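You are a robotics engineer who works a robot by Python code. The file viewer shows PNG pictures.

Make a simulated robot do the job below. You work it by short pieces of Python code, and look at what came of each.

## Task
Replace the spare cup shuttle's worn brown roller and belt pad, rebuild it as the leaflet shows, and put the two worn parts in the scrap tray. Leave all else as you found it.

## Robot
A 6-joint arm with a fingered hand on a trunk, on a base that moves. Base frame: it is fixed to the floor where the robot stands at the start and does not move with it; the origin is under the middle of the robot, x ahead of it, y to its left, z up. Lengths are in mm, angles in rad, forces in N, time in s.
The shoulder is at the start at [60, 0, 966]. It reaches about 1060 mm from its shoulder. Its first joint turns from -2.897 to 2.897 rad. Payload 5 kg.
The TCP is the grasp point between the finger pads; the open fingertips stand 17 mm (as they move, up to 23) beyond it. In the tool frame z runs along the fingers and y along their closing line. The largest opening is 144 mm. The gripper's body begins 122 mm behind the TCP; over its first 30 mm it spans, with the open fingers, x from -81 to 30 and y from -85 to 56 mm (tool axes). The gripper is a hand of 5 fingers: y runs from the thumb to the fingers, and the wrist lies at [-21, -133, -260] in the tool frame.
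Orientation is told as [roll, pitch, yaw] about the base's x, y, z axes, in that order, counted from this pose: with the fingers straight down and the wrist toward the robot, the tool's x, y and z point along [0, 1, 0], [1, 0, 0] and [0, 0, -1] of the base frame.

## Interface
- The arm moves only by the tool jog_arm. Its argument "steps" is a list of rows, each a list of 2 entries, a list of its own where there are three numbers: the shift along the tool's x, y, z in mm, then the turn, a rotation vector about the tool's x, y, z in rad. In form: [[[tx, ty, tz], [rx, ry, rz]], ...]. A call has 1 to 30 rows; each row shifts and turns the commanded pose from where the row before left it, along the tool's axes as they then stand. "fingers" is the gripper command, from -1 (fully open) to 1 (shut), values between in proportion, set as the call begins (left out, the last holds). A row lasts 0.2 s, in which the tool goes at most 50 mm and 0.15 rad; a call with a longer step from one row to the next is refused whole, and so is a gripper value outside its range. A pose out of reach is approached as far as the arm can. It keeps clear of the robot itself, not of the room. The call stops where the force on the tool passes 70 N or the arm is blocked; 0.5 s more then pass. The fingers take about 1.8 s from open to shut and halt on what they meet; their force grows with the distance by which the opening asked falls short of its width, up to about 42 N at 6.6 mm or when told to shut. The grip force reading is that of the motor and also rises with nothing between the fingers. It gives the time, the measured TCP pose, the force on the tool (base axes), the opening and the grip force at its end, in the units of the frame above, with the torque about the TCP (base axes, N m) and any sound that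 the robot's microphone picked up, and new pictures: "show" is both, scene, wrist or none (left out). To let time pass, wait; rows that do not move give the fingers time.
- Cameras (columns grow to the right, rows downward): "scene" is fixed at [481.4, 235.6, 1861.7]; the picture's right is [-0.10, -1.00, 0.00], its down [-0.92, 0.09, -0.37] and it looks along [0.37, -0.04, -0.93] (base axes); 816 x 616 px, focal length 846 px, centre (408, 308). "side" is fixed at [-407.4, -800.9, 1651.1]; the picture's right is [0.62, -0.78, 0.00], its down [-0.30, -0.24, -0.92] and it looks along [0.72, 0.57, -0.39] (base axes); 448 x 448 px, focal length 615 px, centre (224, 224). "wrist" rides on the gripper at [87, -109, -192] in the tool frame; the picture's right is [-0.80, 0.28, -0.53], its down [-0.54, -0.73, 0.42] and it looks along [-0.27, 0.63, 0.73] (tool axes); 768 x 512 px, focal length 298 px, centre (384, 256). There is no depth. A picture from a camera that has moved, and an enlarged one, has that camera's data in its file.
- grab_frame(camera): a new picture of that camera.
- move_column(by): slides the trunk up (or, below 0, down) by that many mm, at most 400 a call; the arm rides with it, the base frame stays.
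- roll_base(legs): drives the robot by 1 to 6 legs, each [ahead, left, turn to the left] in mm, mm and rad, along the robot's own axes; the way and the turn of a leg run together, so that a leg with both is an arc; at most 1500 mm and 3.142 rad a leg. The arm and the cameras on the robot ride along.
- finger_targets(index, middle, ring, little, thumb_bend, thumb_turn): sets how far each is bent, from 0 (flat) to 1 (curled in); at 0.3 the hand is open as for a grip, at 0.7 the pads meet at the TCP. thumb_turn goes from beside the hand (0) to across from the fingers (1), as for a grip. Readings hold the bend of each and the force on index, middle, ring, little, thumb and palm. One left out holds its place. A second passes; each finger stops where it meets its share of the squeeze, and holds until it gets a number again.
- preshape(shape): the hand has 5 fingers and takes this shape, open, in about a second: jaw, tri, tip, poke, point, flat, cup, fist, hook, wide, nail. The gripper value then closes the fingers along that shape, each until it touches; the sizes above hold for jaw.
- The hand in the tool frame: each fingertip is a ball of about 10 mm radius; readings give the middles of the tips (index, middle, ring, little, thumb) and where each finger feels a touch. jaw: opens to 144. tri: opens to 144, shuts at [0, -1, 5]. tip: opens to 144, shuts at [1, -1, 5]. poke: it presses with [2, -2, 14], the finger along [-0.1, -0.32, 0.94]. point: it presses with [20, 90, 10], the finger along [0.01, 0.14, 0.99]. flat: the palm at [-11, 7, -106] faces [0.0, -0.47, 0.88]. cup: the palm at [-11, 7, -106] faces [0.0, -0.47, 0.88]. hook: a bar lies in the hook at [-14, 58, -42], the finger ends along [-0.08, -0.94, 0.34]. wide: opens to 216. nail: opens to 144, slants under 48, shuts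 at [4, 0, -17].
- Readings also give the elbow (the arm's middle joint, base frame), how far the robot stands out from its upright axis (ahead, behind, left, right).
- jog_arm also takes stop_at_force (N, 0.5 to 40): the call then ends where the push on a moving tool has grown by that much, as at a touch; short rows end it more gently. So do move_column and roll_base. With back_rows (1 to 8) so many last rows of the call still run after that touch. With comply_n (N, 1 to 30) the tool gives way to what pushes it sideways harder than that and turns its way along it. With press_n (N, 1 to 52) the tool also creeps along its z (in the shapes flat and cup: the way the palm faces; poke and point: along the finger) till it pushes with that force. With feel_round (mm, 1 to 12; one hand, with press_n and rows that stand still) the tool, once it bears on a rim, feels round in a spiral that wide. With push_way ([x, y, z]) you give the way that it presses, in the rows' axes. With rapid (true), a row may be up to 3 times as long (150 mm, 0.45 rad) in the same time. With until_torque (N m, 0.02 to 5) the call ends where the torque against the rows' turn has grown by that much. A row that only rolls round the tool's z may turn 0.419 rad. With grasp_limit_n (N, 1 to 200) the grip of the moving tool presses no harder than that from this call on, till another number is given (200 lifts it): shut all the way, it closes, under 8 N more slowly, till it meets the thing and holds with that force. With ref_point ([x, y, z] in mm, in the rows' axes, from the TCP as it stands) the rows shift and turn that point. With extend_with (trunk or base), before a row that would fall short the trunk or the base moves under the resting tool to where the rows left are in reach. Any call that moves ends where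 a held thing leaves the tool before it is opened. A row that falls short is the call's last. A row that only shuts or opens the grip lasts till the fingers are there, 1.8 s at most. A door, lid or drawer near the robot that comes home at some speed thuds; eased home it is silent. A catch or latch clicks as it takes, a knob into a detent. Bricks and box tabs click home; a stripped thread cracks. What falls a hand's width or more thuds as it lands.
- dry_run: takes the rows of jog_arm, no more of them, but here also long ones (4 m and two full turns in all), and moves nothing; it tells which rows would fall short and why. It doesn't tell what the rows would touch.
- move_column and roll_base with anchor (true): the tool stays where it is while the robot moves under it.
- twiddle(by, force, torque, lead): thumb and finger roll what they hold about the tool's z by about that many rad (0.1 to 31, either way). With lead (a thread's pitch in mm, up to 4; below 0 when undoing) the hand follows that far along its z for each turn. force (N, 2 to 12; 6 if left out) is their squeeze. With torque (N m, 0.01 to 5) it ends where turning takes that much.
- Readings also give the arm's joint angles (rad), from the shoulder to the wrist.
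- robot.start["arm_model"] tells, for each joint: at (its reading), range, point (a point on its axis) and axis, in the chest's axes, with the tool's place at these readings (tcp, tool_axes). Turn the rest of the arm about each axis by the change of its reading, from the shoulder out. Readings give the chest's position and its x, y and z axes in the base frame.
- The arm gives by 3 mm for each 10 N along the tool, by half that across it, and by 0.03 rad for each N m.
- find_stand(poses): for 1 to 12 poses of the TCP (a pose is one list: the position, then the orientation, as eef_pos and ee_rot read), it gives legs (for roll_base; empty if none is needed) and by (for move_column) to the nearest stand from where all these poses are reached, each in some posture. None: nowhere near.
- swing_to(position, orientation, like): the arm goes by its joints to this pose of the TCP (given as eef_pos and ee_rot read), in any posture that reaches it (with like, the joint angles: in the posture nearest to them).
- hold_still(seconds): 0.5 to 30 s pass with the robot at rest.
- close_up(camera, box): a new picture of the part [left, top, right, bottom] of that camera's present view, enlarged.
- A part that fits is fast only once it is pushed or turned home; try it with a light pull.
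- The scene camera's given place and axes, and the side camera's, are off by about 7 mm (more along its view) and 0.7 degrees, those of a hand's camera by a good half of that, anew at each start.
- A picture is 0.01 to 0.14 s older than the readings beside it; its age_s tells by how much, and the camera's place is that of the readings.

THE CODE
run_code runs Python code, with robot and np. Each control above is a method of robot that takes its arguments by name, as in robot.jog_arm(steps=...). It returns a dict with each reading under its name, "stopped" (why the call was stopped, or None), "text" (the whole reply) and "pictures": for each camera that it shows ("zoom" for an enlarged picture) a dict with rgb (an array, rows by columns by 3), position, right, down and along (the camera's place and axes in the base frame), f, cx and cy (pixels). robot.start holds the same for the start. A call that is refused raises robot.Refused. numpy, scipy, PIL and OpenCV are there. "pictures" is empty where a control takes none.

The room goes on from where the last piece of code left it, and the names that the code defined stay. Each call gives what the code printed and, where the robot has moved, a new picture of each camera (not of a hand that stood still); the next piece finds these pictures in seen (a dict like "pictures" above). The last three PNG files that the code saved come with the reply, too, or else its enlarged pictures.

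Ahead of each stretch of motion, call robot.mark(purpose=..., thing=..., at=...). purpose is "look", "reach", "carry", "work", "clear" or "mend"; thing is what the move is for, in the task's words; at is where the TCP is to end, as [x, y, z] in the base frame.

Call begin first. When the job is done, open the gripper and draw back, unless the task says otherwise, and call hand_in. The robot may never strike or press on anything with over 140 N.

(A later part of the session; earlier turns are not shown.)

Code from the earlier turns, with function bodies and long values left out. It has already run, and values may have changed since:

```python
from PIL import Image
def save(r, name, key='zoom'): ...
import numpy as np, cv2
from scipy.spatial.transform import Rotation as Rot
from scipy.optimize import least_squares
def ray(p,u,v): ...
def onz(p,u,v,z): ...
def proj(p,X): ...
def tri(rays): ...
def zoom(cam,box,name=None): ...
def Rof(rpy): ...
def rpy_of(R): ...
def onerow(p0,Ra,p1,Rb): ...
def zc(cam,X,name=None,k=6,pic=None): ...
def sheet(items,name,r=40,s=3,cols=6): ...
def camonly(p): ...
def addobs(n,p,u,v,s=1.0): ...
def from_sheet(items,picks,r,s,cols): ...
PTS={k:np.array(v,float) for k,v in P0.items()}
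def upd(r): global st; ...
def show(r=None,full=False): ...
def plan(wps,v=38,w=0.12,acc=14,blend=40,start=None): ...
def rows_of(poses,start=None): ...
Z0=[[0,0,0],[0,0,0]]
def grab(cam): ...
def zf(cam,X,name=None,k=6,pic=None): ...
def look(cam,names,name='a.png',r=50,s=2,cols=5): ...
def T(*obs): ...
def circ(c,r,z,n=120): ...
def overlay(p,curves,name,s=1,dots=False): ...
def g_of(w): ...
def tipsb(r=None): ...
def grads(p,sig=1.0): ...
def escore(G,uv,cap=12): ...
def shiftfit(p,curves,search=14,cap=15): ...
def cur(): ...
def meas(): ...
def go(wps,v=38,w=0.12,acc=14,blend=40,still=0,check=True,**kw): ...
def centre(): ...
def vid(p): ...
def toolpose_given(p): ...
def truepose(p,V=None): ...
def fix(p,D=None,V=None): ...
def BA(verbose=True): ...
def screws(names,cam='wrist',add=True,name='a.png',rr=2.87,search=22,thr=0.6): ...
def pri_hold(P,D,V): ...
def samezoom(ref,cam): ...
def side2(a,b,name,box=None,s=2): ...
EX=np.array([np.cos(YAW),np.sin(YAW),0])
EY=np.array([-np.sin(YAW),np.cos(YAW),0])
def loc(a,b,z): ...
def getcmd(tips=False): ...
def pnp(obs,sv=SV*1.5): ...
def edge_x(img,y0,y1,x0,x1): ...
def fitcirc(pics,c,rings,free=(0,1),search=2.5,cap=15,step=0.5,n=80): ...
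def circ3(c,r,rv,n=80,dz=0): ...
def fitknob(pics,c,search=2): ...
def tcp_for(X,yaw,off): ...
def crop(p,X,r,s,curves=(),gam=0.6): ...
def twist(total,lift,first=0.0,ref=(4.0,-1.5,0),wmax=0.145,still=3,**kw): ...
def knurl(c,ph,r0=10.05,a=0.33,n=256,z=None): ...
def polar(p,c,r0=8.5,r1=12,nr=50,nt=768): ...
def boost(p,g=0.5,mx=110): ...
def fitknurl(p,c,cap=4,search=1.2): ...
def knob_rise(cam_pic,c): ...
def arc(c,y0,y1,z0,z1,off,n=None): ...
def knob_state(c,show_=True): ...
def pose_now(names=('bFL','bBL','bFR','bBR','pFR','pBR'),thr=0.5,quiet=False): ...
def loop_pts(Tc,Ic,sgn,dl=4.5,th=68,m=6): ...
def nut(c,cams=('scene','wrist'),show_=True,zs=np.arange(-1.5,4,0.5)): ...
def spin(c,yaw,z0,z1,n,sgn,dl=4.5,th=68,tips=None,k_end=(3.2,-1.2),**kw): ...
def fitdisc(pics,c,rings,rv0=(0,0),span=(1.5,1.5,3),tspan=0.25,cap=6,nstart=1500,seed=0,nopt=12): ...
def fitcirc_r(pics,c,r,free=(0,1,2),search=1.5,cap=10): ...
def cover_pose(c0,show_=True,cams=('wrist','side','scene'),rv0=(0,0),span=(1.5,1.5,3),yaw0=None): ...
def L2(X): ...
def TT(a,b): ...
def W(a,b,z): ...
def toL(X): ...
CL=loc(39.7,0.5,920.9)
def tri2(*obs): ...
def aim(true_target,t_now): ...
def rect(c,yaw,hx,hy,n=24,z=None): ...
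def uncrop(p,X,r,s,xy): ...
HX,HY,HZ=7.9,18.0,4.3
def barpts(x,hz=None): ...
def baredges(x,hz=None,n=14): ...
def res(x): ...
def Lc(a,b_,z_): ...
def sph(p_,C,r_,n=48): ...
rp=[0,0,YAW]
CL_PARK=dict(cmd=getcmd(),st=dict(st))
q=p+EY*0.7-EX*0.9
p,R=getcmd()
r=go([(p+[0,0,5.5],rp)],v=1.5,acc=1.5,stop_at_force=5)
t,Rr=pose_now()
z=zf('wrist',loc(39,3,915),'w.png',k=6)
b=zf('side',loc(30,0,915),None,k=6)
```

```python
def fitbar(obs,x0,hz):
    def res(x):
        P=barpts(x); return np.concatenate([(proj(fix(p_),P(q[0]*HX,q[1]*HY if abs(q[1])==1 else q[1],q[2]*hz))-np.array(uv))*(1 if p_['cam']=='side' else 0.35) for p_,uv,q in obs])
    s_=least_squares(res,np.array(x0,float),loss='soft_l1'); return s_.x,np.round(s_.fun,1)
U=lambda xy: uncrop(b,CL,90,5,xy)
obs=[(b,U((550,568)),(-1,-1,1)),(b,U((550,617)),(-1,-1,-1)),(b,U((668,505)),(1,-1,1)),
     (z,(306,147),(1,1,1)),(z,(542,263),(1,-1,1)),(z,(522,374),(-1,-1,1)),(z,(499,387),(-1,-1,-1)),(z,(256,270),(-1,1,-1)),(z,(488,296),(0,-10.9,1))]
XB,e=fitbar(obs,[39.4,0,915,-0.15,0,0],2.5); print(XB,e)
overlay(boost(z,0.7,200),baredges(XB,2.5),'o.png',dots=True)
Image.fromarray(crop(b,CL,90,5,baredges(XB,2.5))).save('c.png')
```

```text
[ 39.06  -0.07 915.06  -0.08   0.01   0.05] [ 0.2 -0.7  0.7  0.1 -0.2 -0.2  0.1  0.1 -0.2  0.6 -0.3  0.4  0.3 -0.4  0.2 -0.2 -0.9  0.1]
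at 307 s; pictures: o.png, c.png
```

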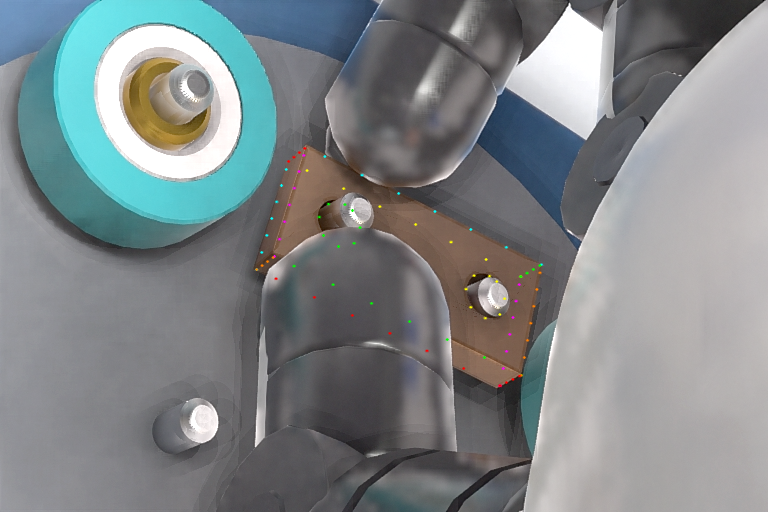

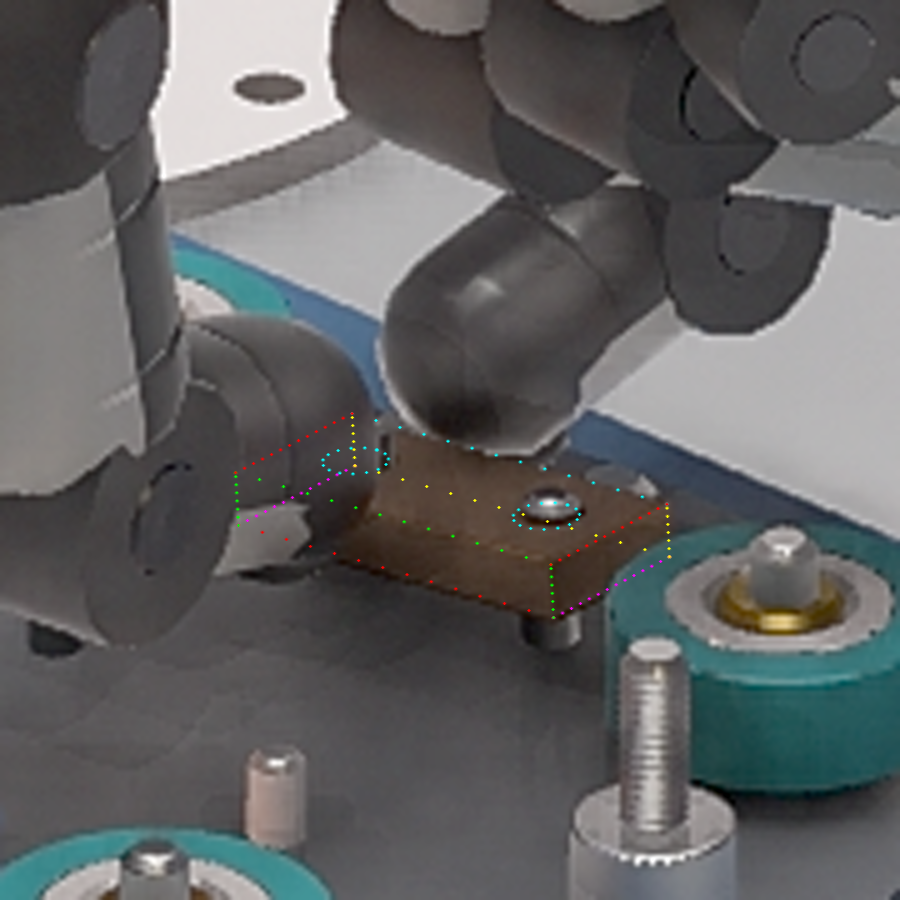

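```python
def repose(p,R,c_tool,dworld=(0,0,0),dtool=(0,0,0),shift=(0,0,0)):
    C=p+R@np.array(c_tool,float)
    Rn=Rot.from_rotvec(dworld).as_matrix()@R@Rot.from_rotvec(dtool).as_matrix()
    return C+np.array(shift,float)-Rn@np.array(c_tool,float),Rn
p,R=getcmd()
p1,R1=repose(p,R,(-4,-0.3,-8),(0,0,-0.065),(0,0.09,0),EX*0.2+EY*0.2+[0,0,-0.6])
r=go([(p1,rpy_of(R1))],v=3,w=0.04,acc=3); print(r.get('touch'))
r=go([(p1+[0,0,4.5],rpy_of(R1))],v=1.5,acc=1.5,stop_at_force=3); print(r.get('touch'))
t,Rr=pose_now(); print(toL(t))
z=zf('wrist',loc(39,3,918),'w.png',k=6)
b=zf('side',loc(30,0,915),None,k=6); Image.fromarray(crop(b,CL,90,5)).save('c.png')
```

```text
t 308.2 pos [740.4, 72.0, 905.8] rot [0.088, 0.002, -0.166] F [0.3, 0.5, -0.2] T [-0.07, 0.03, -0.01] w 9.9 gf 4.9 stop None
  ff [4.7, 0.0, 0.1, 0.0, 4.3, 0.1] tips [[4.3, 15.3, -15.6], [-12.2, -3.0, -81.8], [-35.8, -6.7, -91.4], [-52.4, -8.7, -98.2], [3.0, -16.6, -17.3]]
[[-2.6, 8.9, -7.0], None, None, None, [-1.9, -7.0, -7.6]]
t 309.3 pos [740.8, 72.1, 911.1] rot [0.086, 0.002, -0.164] F [1.1, -0.2, 0.2] T [-0.04, 0.0, 0.04] w 9.8 gf 5.0 stop None
  ff [4.0, 0.0, 0.0, 0.0, 3.4, 0.0] tips [[5.3, 14.9, -15.8], [-12.2, -3.0, -81.8], [-35.8, -6.7, -91.4], [-52.4, -8.7, -98.2], [3.0, -16.6, -17.3]]
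[[-1.0, 8.4, -7.6], None, None, None, [-1.7, -7.2, -6.5]]
['bFL', 'bBL', 'pBR'] true [740.61  71.82 911.45] [0.0862, 0.0012, -0.1657] corr [-1.21 -0.97 -0.09] rms 0.26
[ 39.95   7.42 911.45]
at 309 s; pictures: scene, wrist, side, w.png, c.png
```

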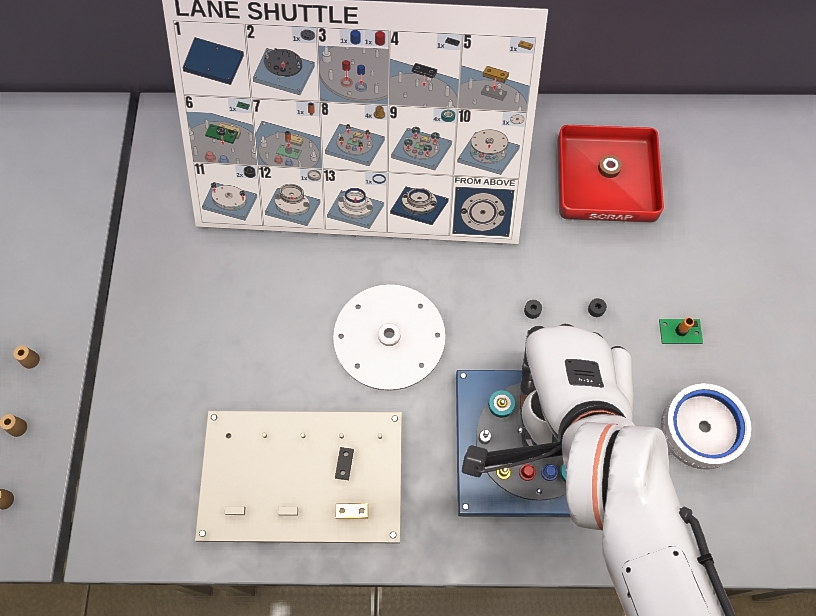

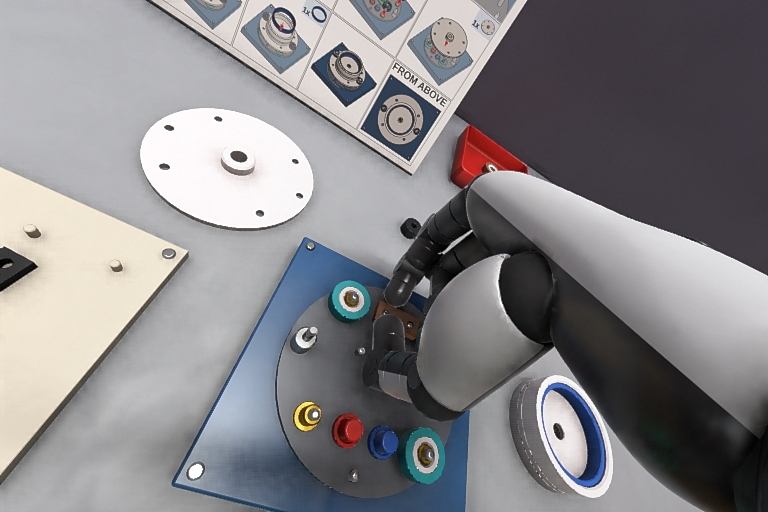

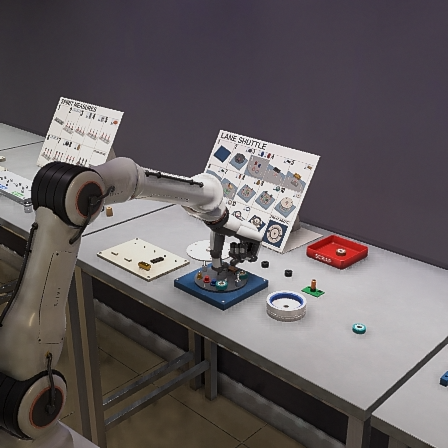

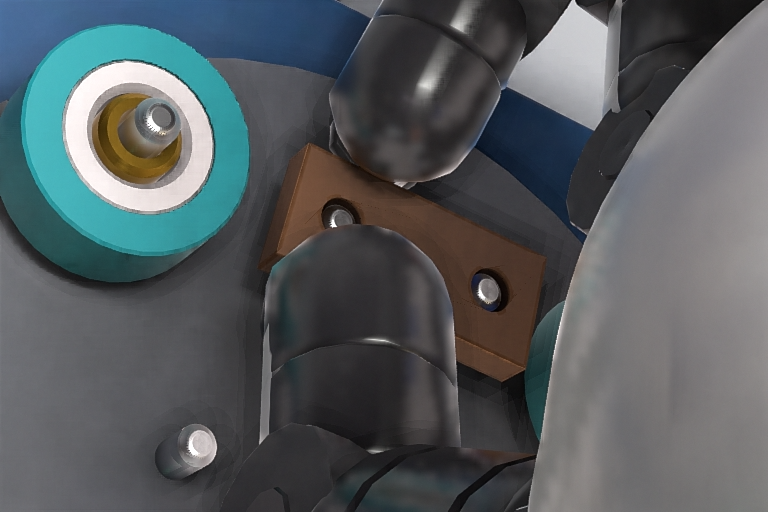

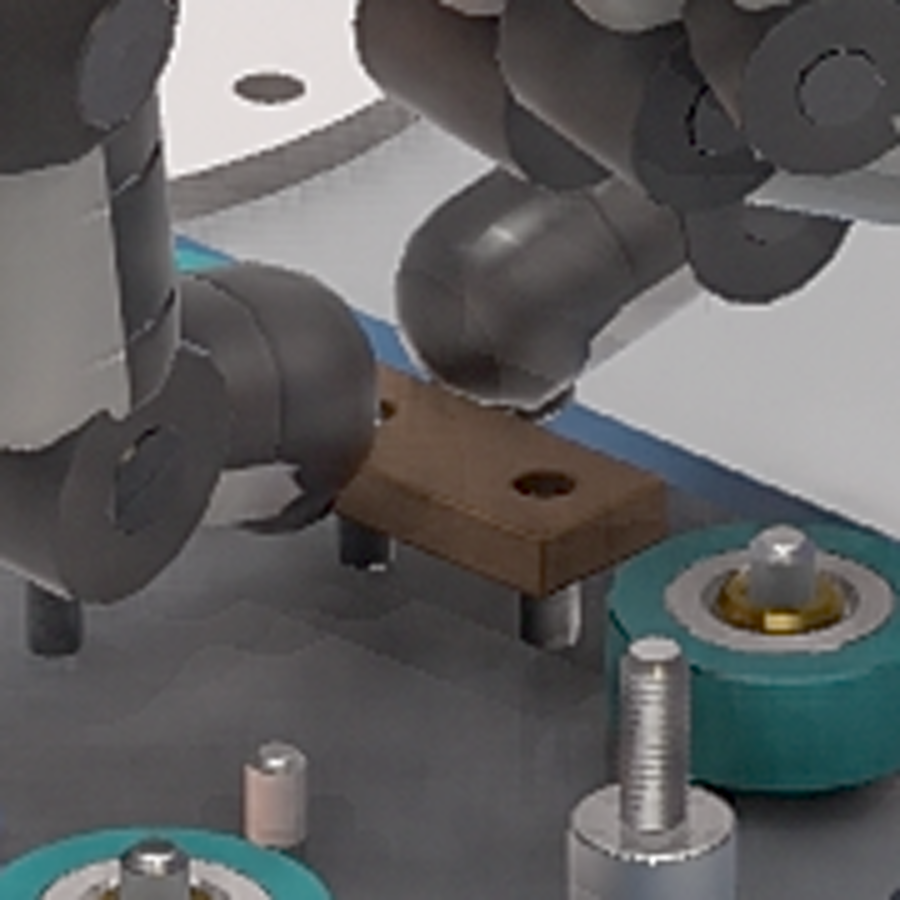

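```python
p,R=getcmd()
r=go([(p+[0,0,9],rpy_of(R))],v=2,acc=1.5,stop_at_force=3); print(r.get('touch'))
t,Rr=pose_now(); print(toL(t))
z=zf('wrist',loc(39,3,927),'w.png',k=6)
b=zf('side',loc(30,0,920),None,k=6); Image.fromarray(crop(b,CL+[0,0,5],90,5)).save('c.png')
ts=zf('scene',[1048,-81,885],'a.png',k=5)
```

```text
t 310.8 pos [740.1, 72.1, 919.9] rot [0.086, 0.002, -0.164] F [-0.9, 0.5, -0.2] T [0.01, -0.05, -0.01] w 9.9 gf 5.1 stop None
  ff [3.8, 0.0, 0.0, 0.0, 3.7, 0.1] tips [[5.3, 14.9, -15.8], [-12.2, -3.0, -81.8], [-35.8, -6.7, -91.4], [-52.2, -8.7, -98.2], [3.0, -16.6, -17.3]]
[[-0.5, 7.8, -7.3], None, None, None, [-2.5, -8.4, -7.0]]
['bFL', 'bBL', 'pBR'] true [740.11  72.27 920.47] [0.0856, 0.0028, -0.1658] corr [1.05 0.11 0.57] rms 0.17
[ 39.41   7.82 920.47]
at 311 s; pictures: scene, wrist, side, w.png, c.png, a.png
```

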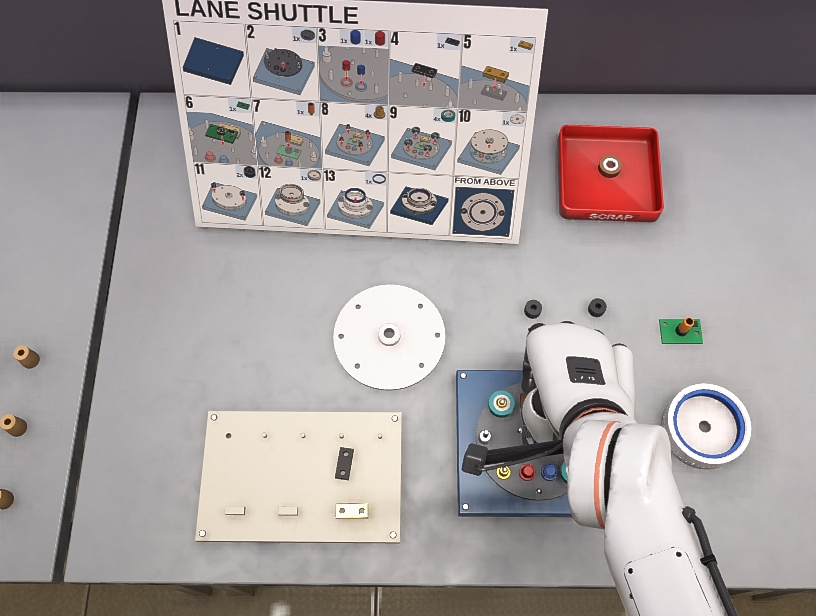

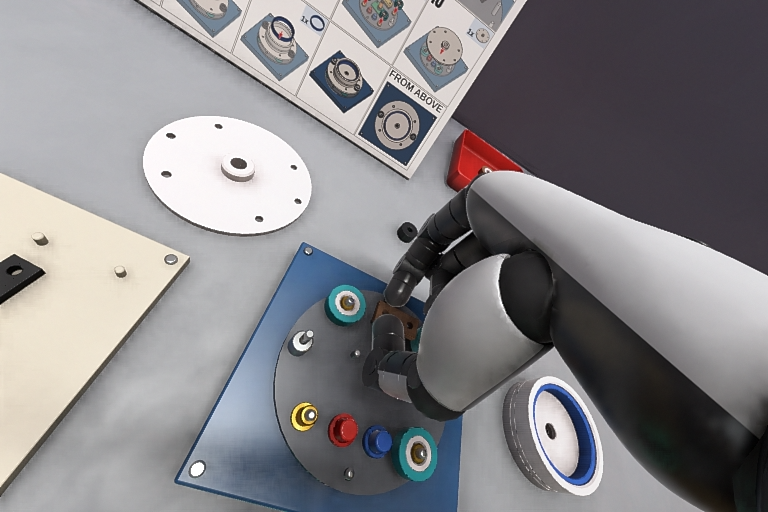

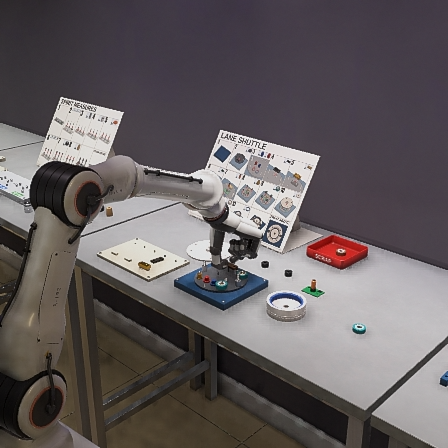

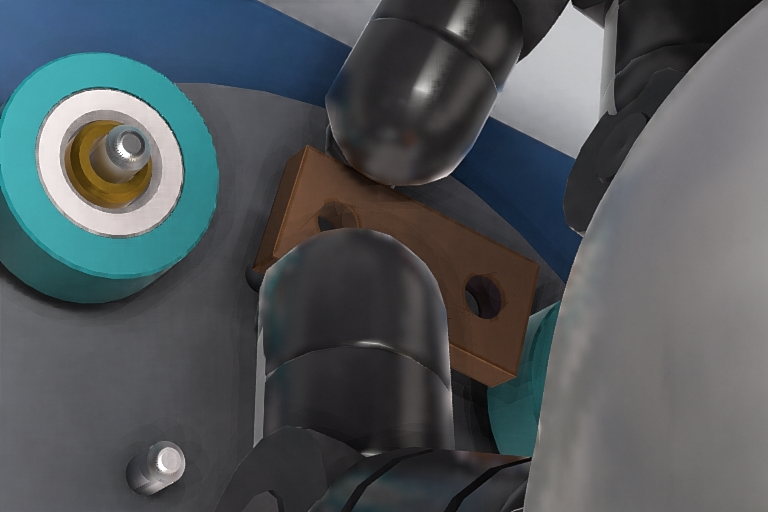

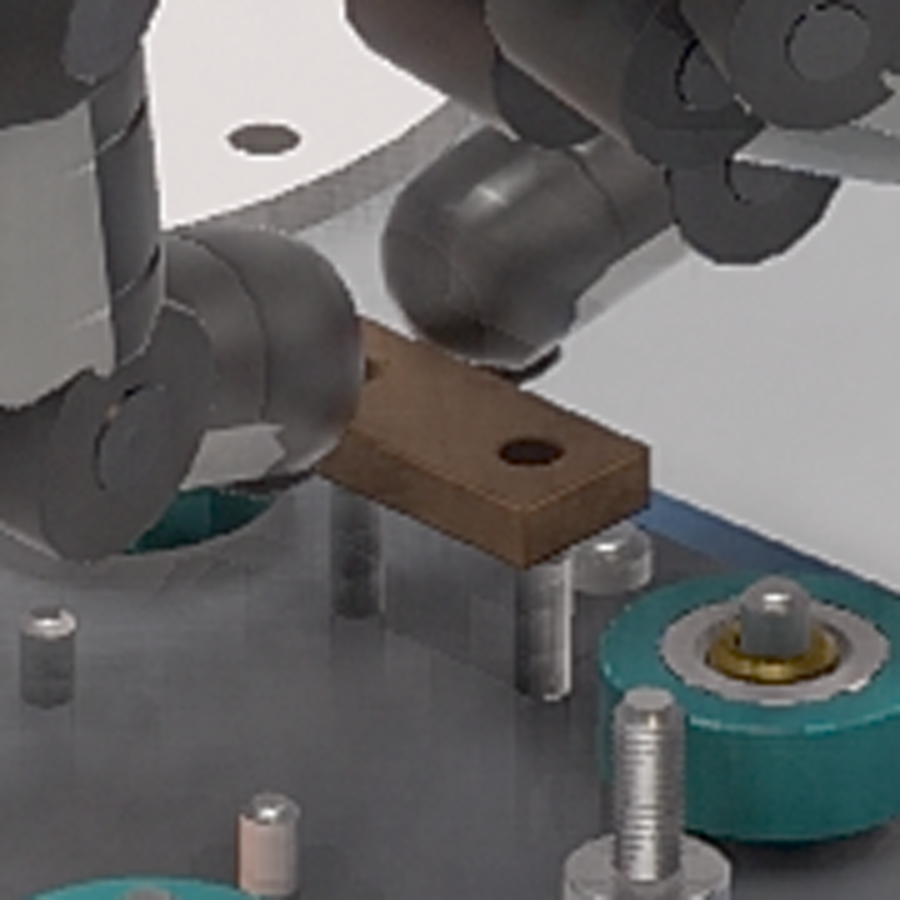

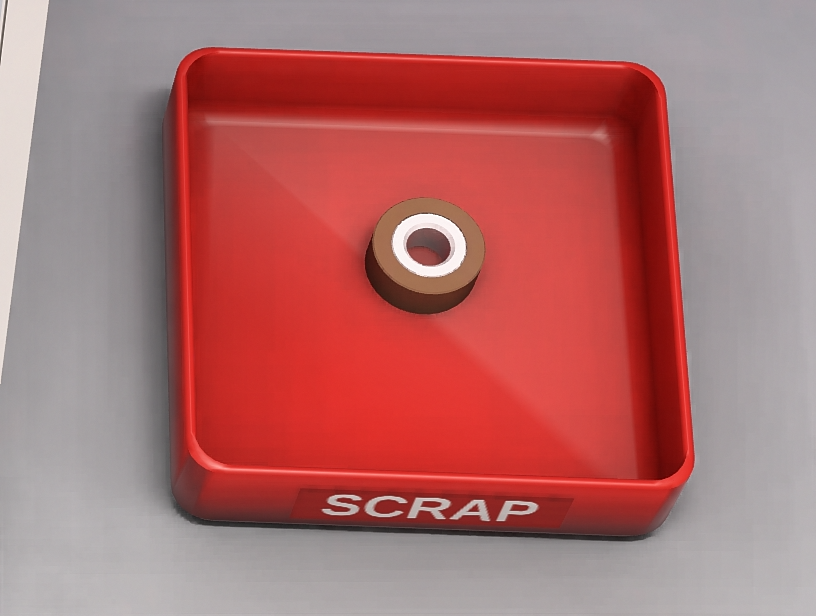

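```python
rim=[onz(fix(ts),*uv,910.) for uv in [(205,468),(665,483),(190,52),(652,66)]]; print(np.round(rim,1))
edge=lambda A,B: np.linspace(A,B,60)
rimL=[onz(fix(ts),*uv,910.) for uv in [(181,80),(193,445)]]; rimR=[onz(fix(ts),*uv,910.) for uv in [(663,95),(690,455)]]; print(np.round(rimL,1),np.round(rimR,1))
print('roller',onz(fix(ts),428,245,895.5))
RIMP=np.vstack([edge(rim[0],rim[1]),edge(*rimL),edge(*rimR)])
chain=[((3,-19.5,-17.3),11.5),((-5,-47,-17),15),((-12,-58,-62),16),((-15,-70,-120),27)]
def clear(pos,rpy):
    R_=Rof(rpy); m=1e9; low=1e9
    for (a_,ra),(b_,rb_) in zip(chain[:-1],chain[1:]):
        for s in np.linspace(0,1,12):
            C=np.array(pos)+R_@(np.array(a_)*(1-s)+np.array(b_)*s); r_=ra*(1-s)+rb_*s
            m=min(m,np.linalg.norm(RIMP-C,axis=1).min()-r_); low=min(low,C[2]-r_)
    return round(m,1),round(low,1)
p,R=getcmd()
for y in (-108,):
  for pit in (-0.45,-0.5,-0.56,-0.62,-0.7):
    for x in (1040,1050,1060,1068):
        for zz in (912,920):
            rpy=[0,pit,-0.14]
            ok=robot.dry_run(steps=[onerow(p,R,[x,y,zz],Rof(rpy))])['text'].startswith('every row')
            if ok: print(pit,x,zz,clear([x,y,zz],rpy))
```

```text
[[ 991.7  -13.   910. ]
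 [ 976.8 -129.   910. ]
 [1116.7  -29.1  910. ]
 [1101.1 -150.9  910. ]]
[[1108.2  -25.3  910. ]
 [ 998.6  -11.   910. ]] [[1091.9 -152.   910. ]
 [ 984.2 -137.   910. ]]
roller [1060.5   -86.35  895.5 ]
-0.45 1040 912 (np.float64(-9.2), np.float64(891.9))
-0.45 1040 920 (np.float64(-4.0), np.float64(899.9))
-0.5 1040 912 (np.float64(-10.9), np.float64(889.4))
-0.5 1040 920 (np.float64(-5.6), np.float64(897.4))
-0.5 1050 912 (np.float64(-4.0), np.float64(889.4))
-0.5 1050 920 (np.float64(1.5), np.float64(897.4))
-0.56 1040 912 (np.float64(-13.0), np.float64(886.4))
-0.56 1040 920 (np.float64(-7.8), np.float64(894.4))
-0.56 1050 912 (np.float64(-6.9), np.float64(886.4))
-0.56 1050 920 (np.float64(-1.1), np.float64(894.4))
-0.56 1060 912 (np.float64(-0.2), np.float64(886.4))
-0.56 1060 920 (np.float64(5.7), np.float64(894.4))
-0.56 1068 912 (np.float64(5.2), np.float64(886.4))
-0.56 1068 920 (np.float64(11.1), np.float64(894.4))
-0.62 1040 912 (np.float64(-14.3), np.float64(883.5))
-0.62 1040 920 (np.float64(-9.9), np.float64(891.5))
-0.62 1050 912 (np.float64(-9.9), np.float64(883.5))
-0.62 1050 920 (np.float64(-3.7), np.float64(891.5))
-0.62 1060 912 (np.float64(-3.6), np.float64(883.5))
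-0.62 1060 920 (np.float64(2.5), np.float64(891.5))
-0.62 1068 912 (np.float64(1.3), np.float64(883.5))
-0.62 1068 920 (np.float64(7.5), np.float64(891.5))
-0.7 1050 912 (np.float64(-13.3), np.float64(879.7))
-0.7 1050 920 (np.float64(-7.5), np.float64(887.7))
-0.7 1060 912 (np.float64(-8.4), np.float64(879.7))
-0.7 1060 920 (np.float64(-2.0), np.float64(887.7))
-0.7 1068 912 (np.float64(-4.2), np.float64(879.7))
-0.7 1068 920 (np.float64(2.4), np.float64(887.7))
at 311 s; pictures: scene, wrist, side
```

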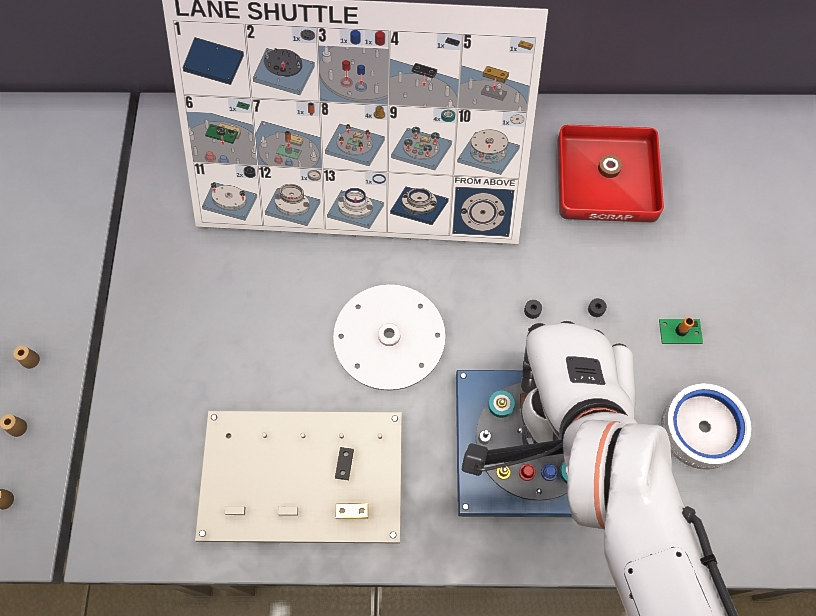

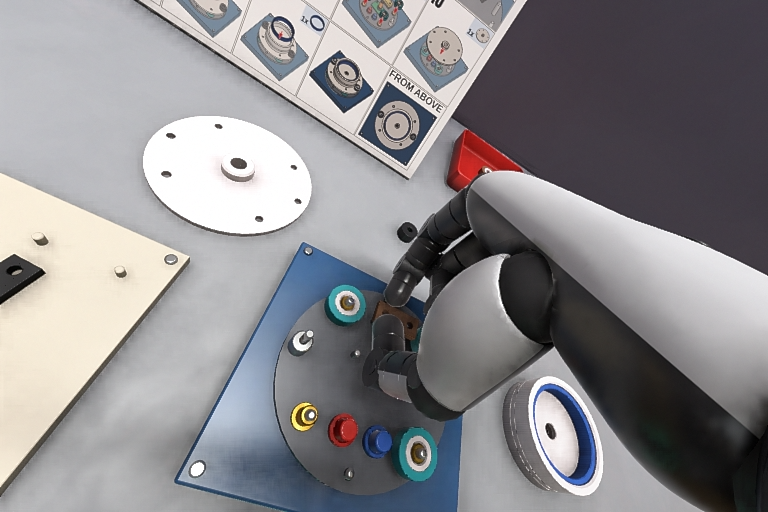

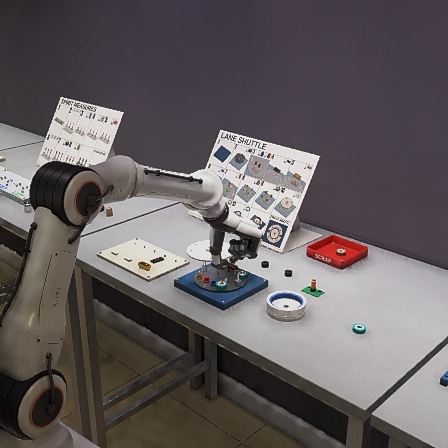

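```python
DP=np.array([1068,-116,918.]); DR=[0,-0.56,-0.14]
print(clear(DP,DR), clear([1060,-114,950],DR), clear([1066,-116,930],DR))
robot.mark(purpose='carry',thing='worn belt pad',at=DP.tolist())
p,R=getcmd(); rp=rpy_of(R)
r=go([(p+[0,0,38],rp),([900,-30,985],[0,-0.3,-0.14]),([1058,-113,968],DR),(DP+[0,0,12],DR)],v=36,acc=10,blend=30); print(r.get('touch'))
r=go([(DP,DR)],v=4,acc=4,stop_at_force=2.5)
w=zf('wrist',DP,'w.png',k=2.5)
b=zf('side',DP+[-20,0,0],'b.png',k=6)
```

```text
(np.float64(10.3), np.float64(892.4)) (np.float64(25.9), np.float64(924.4)) (np.float64(13.8), np.float64(904.4))
t 314.5 pos [1064.1, -117.1, 943.3] rot [0.001, -0.557, -0.141] F [-0.4, 0.4, -0.2] T [-0.02, -0.02, 0.03] w 10.0 gf 5.2 stop None
  ff [3.7, 0.1, 0.0, 0.1, 3.8, 0.0] tips [[5.3, 14.9, -15.8], [-12.2, -3.0, -81.8], [-35.8, -6.7, -91.4], [-52.2, -8.7, -98.2], [4.7, -16.1, -18.1]]
[[-0.4, 7.8, -8.4], None, None, None, [-2.5, -7.8, -7.1]]
t 317.0 pos [1067.7, -115.9, 917.0] rot [0.004, -0.559, -0.141] F [-0.2, 0.5, 0.5] T [0.0, -0.02, 0.04] w 10.0 gf 4.9 stop None
  ff [3.7, 0.0, 0.0, 0.0, 3.9, 0.0] tips [[5.3, 14.9, -15.8], [-12.2, -3.0, -81.8], [-35.8, -6.7, -91.4], [-52.2, -8.7, -98.2], [4.7, -16.1, -18.1]]
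at 317 s; pictures: scene, wrist, side, w.png, b.png
```

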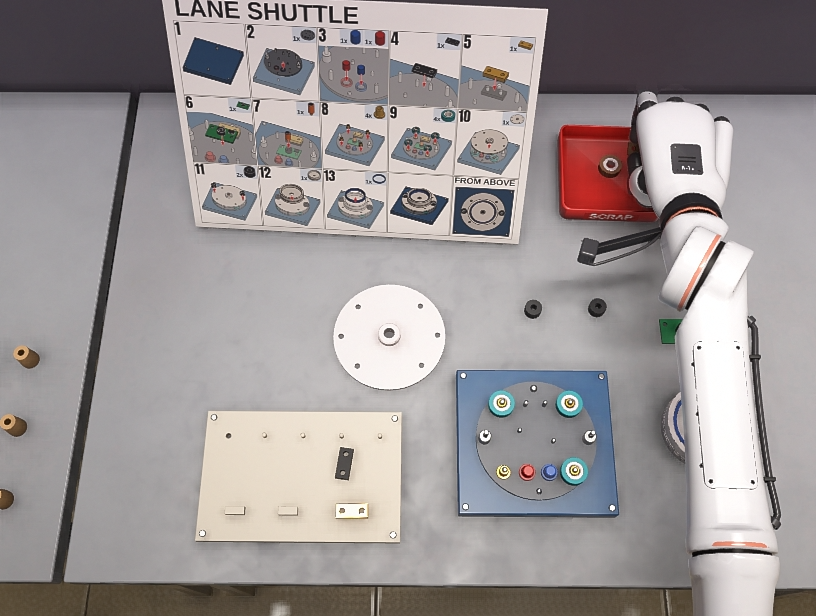

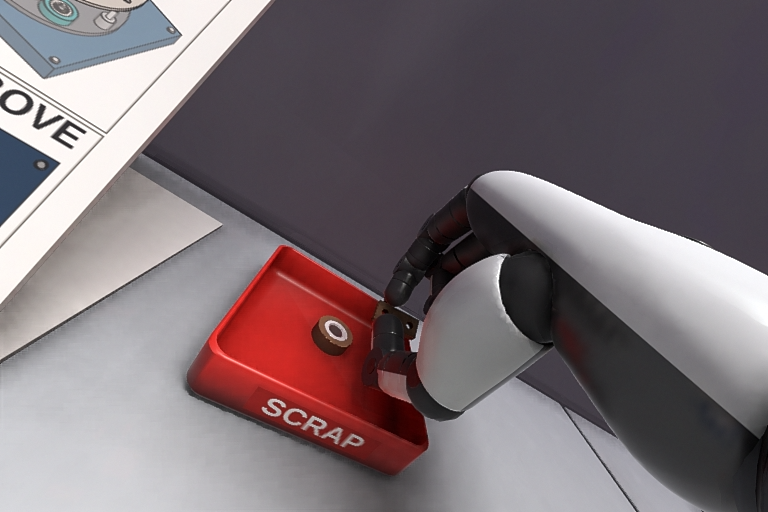

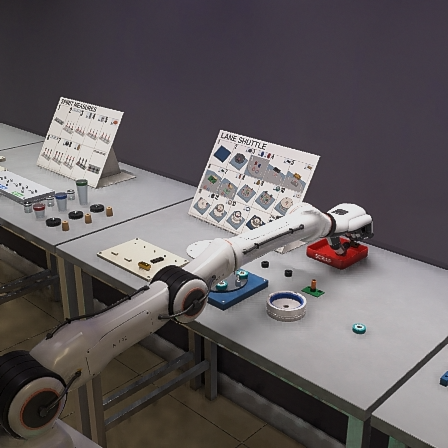

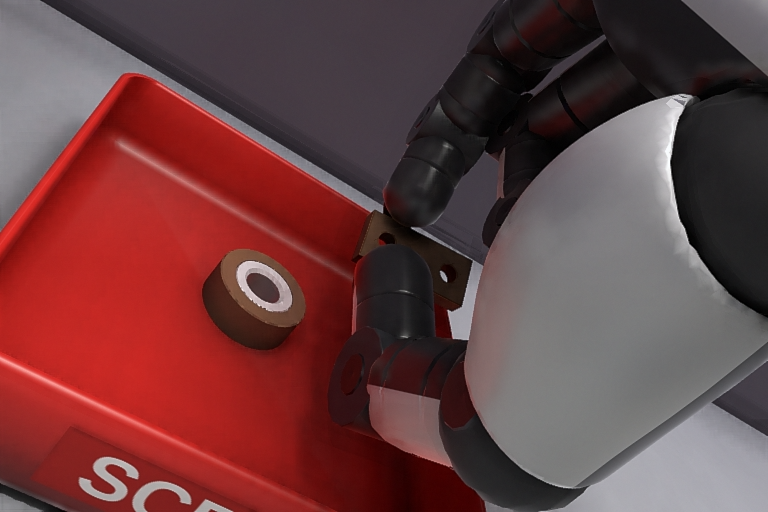

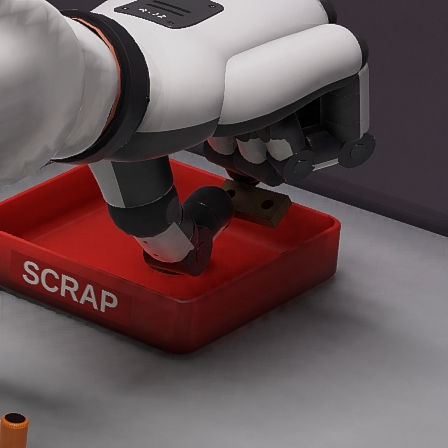

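```python
IN_H=[zf('scene',loc(15,0,912),None,k=6)]
robot.mark(purpose='clear',thing='worn belt pad',at=[1058,-113,975])
r=upd(robot.jog_arm(steps=[Z0]*3,fingers=g_of(17.5))); show(r)
w=zf('wrist',DP+[0,0,-20],'w.png',k=2.5)
NP=np.array([694.4,290.05,895.8]); NY=-0.228+np.pi/2-0.05
HN=tcp_for([NP[0],NP[1],885.3],NY,(-1.7,-0.4)); print(HN)
p,R=getcmd()
wps=[([1060,-114,975],DR),([900,10,1000],[0,-0.3,0.2]),(HN+[10,-10,75],[0,0,NY-0.1]),(HN+[0,0,45],[0,0,NY]),(HN+[0,0,13],[0,0,NY])]
poses=plan(wps,v=38,w=0.13,acc=14,blend=30,start=(p,R)); print(len(poses))
print(robot.dry_run(steps=rows_of(poses,start=(p,R)))['text'])
```

```text
t 318.8 pos [1067.7, -115.9, 917.0] rot [0.004, -0.559, -0.141] F [0.3, -0.8, 0.4] T [0.0, 0.01, 0.0] w 18.5 gf 0.1 stop None
  ff [0.0, 0.0, 0.1, 0.1, 0.1, 0.0] tips [[4.5, 20.6, -16.8], [-11.8, -5.8, -67.4], [-35.2, -10.1, -79.4], [-52.3, -10.9, -88.1], [3.1, -21.1, -18.3]]
[692.88 290.9  885.3 ]
20
every row is in reach
fingertips at the last pose, as now bent (base frame): [[694.0, 311.0, 915.0], [703.0, 282.0, 966.0], [725.0, 271.0, 978.0], [740.0, 266.0, 987.0], [684.0, 271.0, 917.0]]
at 319 s; pictures: scene, wrist, side, w.png
```

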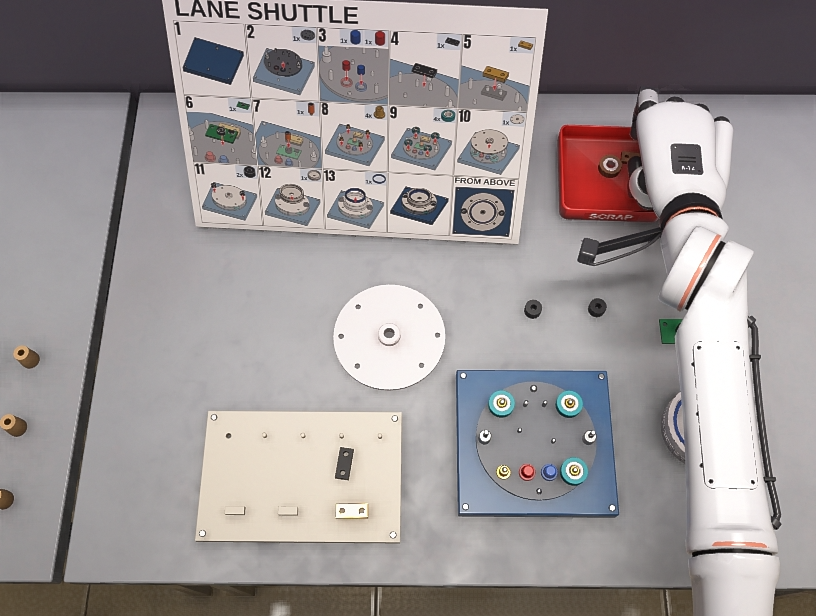

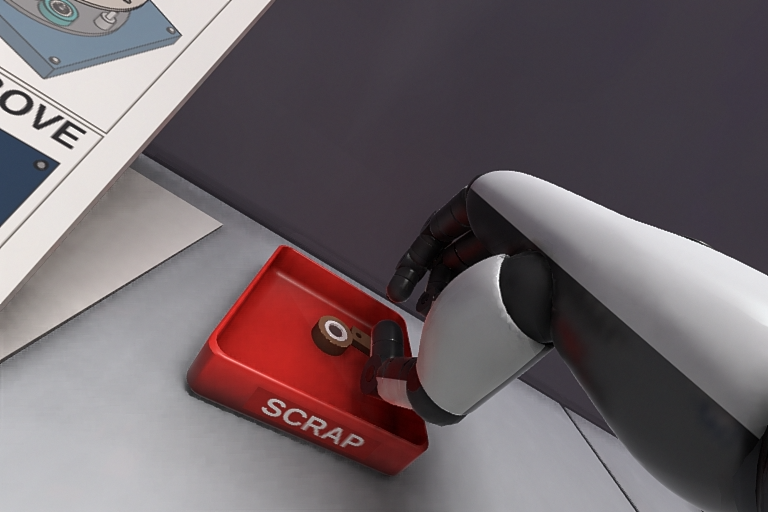

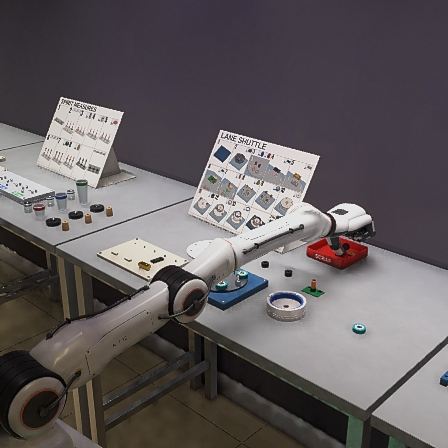

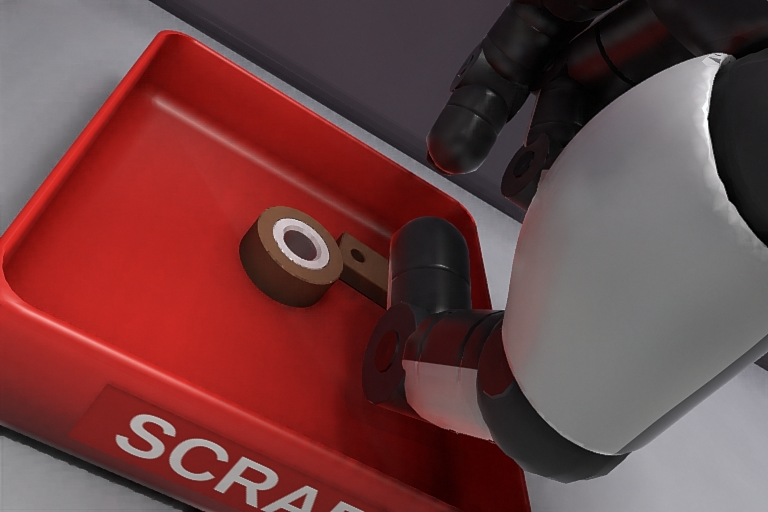

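```python
robot.mark(purpose='reach',thing='new belt pad',at=[float(x) for x in HN])
r=go(wps,v=38,w=0.13,acc=14,blend=28)
PN=('bFL','bBL','pFR','pBR','pFL','pBL','bFR','bBR')
t,Rr=pose_now(names=PN); print(t-HN)
z=zf('wrist',NP,'w.png',k=5)
b=zf('side',NP,'b.png',k=6)
a=zf('scene',[1048,-81,885],'a.png',k=5)
```

```text
t 323.4 pos [692.0, 289.5, 901.1] rot [-0.002, 0.0, 1.289] F [0.0, 0.6, 0.2] T [0.01, -0.06, -0.03] w 18.5 gf 0.0 stop None
  ff [0.0, 0.0, 0.1, 0.1, 0.0, 0.0] tips [[4.5, 20.6, -16.8], [-11.8, -5.8, -67.4], [-35.2, -10.1, -79.4], [-52.3, -10.9, -88.1], [2.9, -19.9, -17.4]]
['pFL'] true [692.04 291.98 900.02] [-0.0045, 0.0024, 1.2916] corr [-0.64 -1.02 -1.42] rms 0.07
[-0.83  1.08 14.72]
at 323 s; pictures: scene, wrist, side, w.png, b.png, a.png
```

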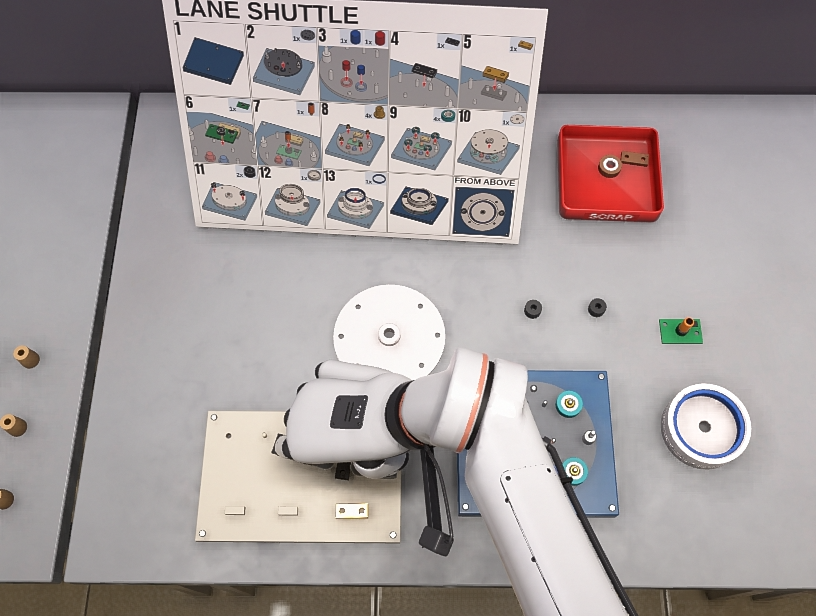

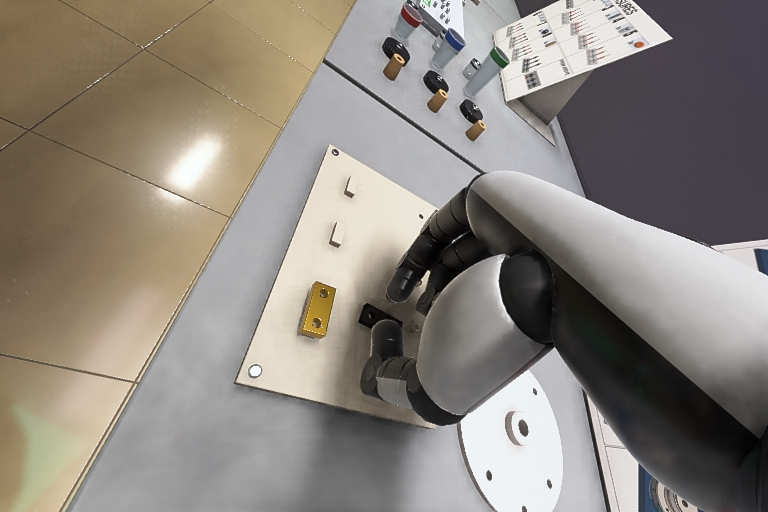

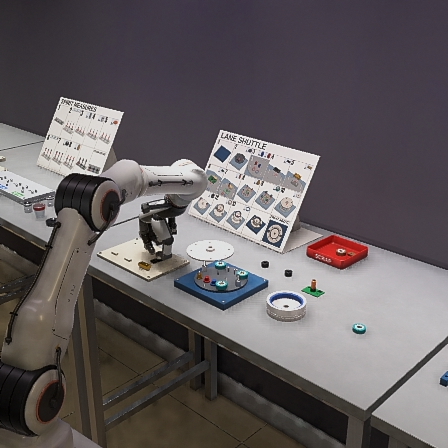

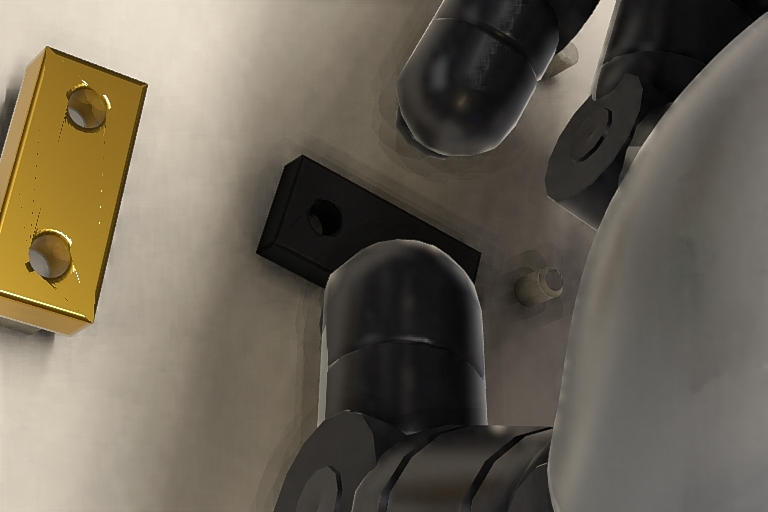

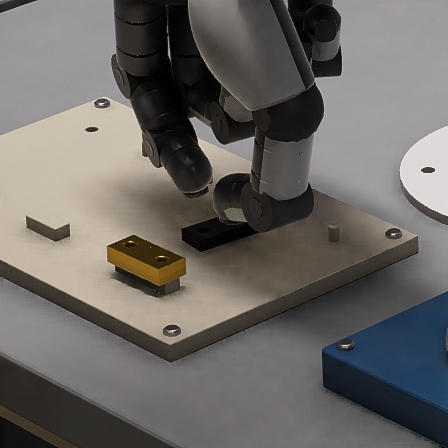

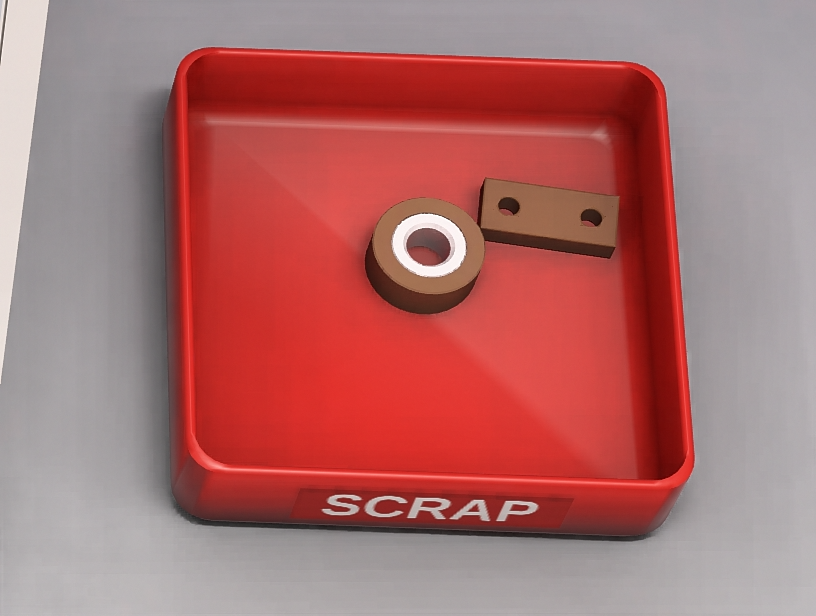

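```python
cs=CL_PARK['scene']
CLH=[onz(fix(cs),*uv,904.9) for uv in [(358,438),(477,436)]]; print(CLH)
s1=zf('wrist',PTS['pFR'],'s1.png',k=6)
o=screws(['pFL','pFR'],name=None,add=False,thr=0.2)
ob=list(o)+[(CLH[0],z,np.array([87.,108])),(CLH[1],z,np.array([50.,255]))]
t,Rr=pnp(ob)
for uv,zz in [((303,155),895.6),((481,253),895.6),((324,217),895.6),((257,253),890.5)]:
    X=onz(fix(z),*uv,zz); print(np.round(X,2),np.round(Rr.T@(X-t),2))
overlay(boost(z,0.6,160),rect(NP,-0.228,17.8,8)+rect(NP,-0.228,17.8,8,z=890.5),'o.png',dots=True)
```

```text
[array([639.76, 295.38, 904.9 ]), array([638.13, 273.33, 904.9 ])]
  pFL [-0.09  0.06] 0.93
  pFR [  6.04 -13.59] 0.82
true [691.76 290.17 901.19] [0.005, 0.0067, 1.2908] corr [-0.92 -2.83 -0.25] rms 1.72
[678.91 301.8  895.6 ] [15.53  7.66  5.62]
[713.48 293.53 895.6 ] [-19.97   9.27   5.43]
[683.55 292.57 895.6 ] [8.53 0.08 5.63]
[675.03 286.15 890.5 ] [14.92 -8.41 10.82]
at 323 s; pictures: s1.png, o.png
```

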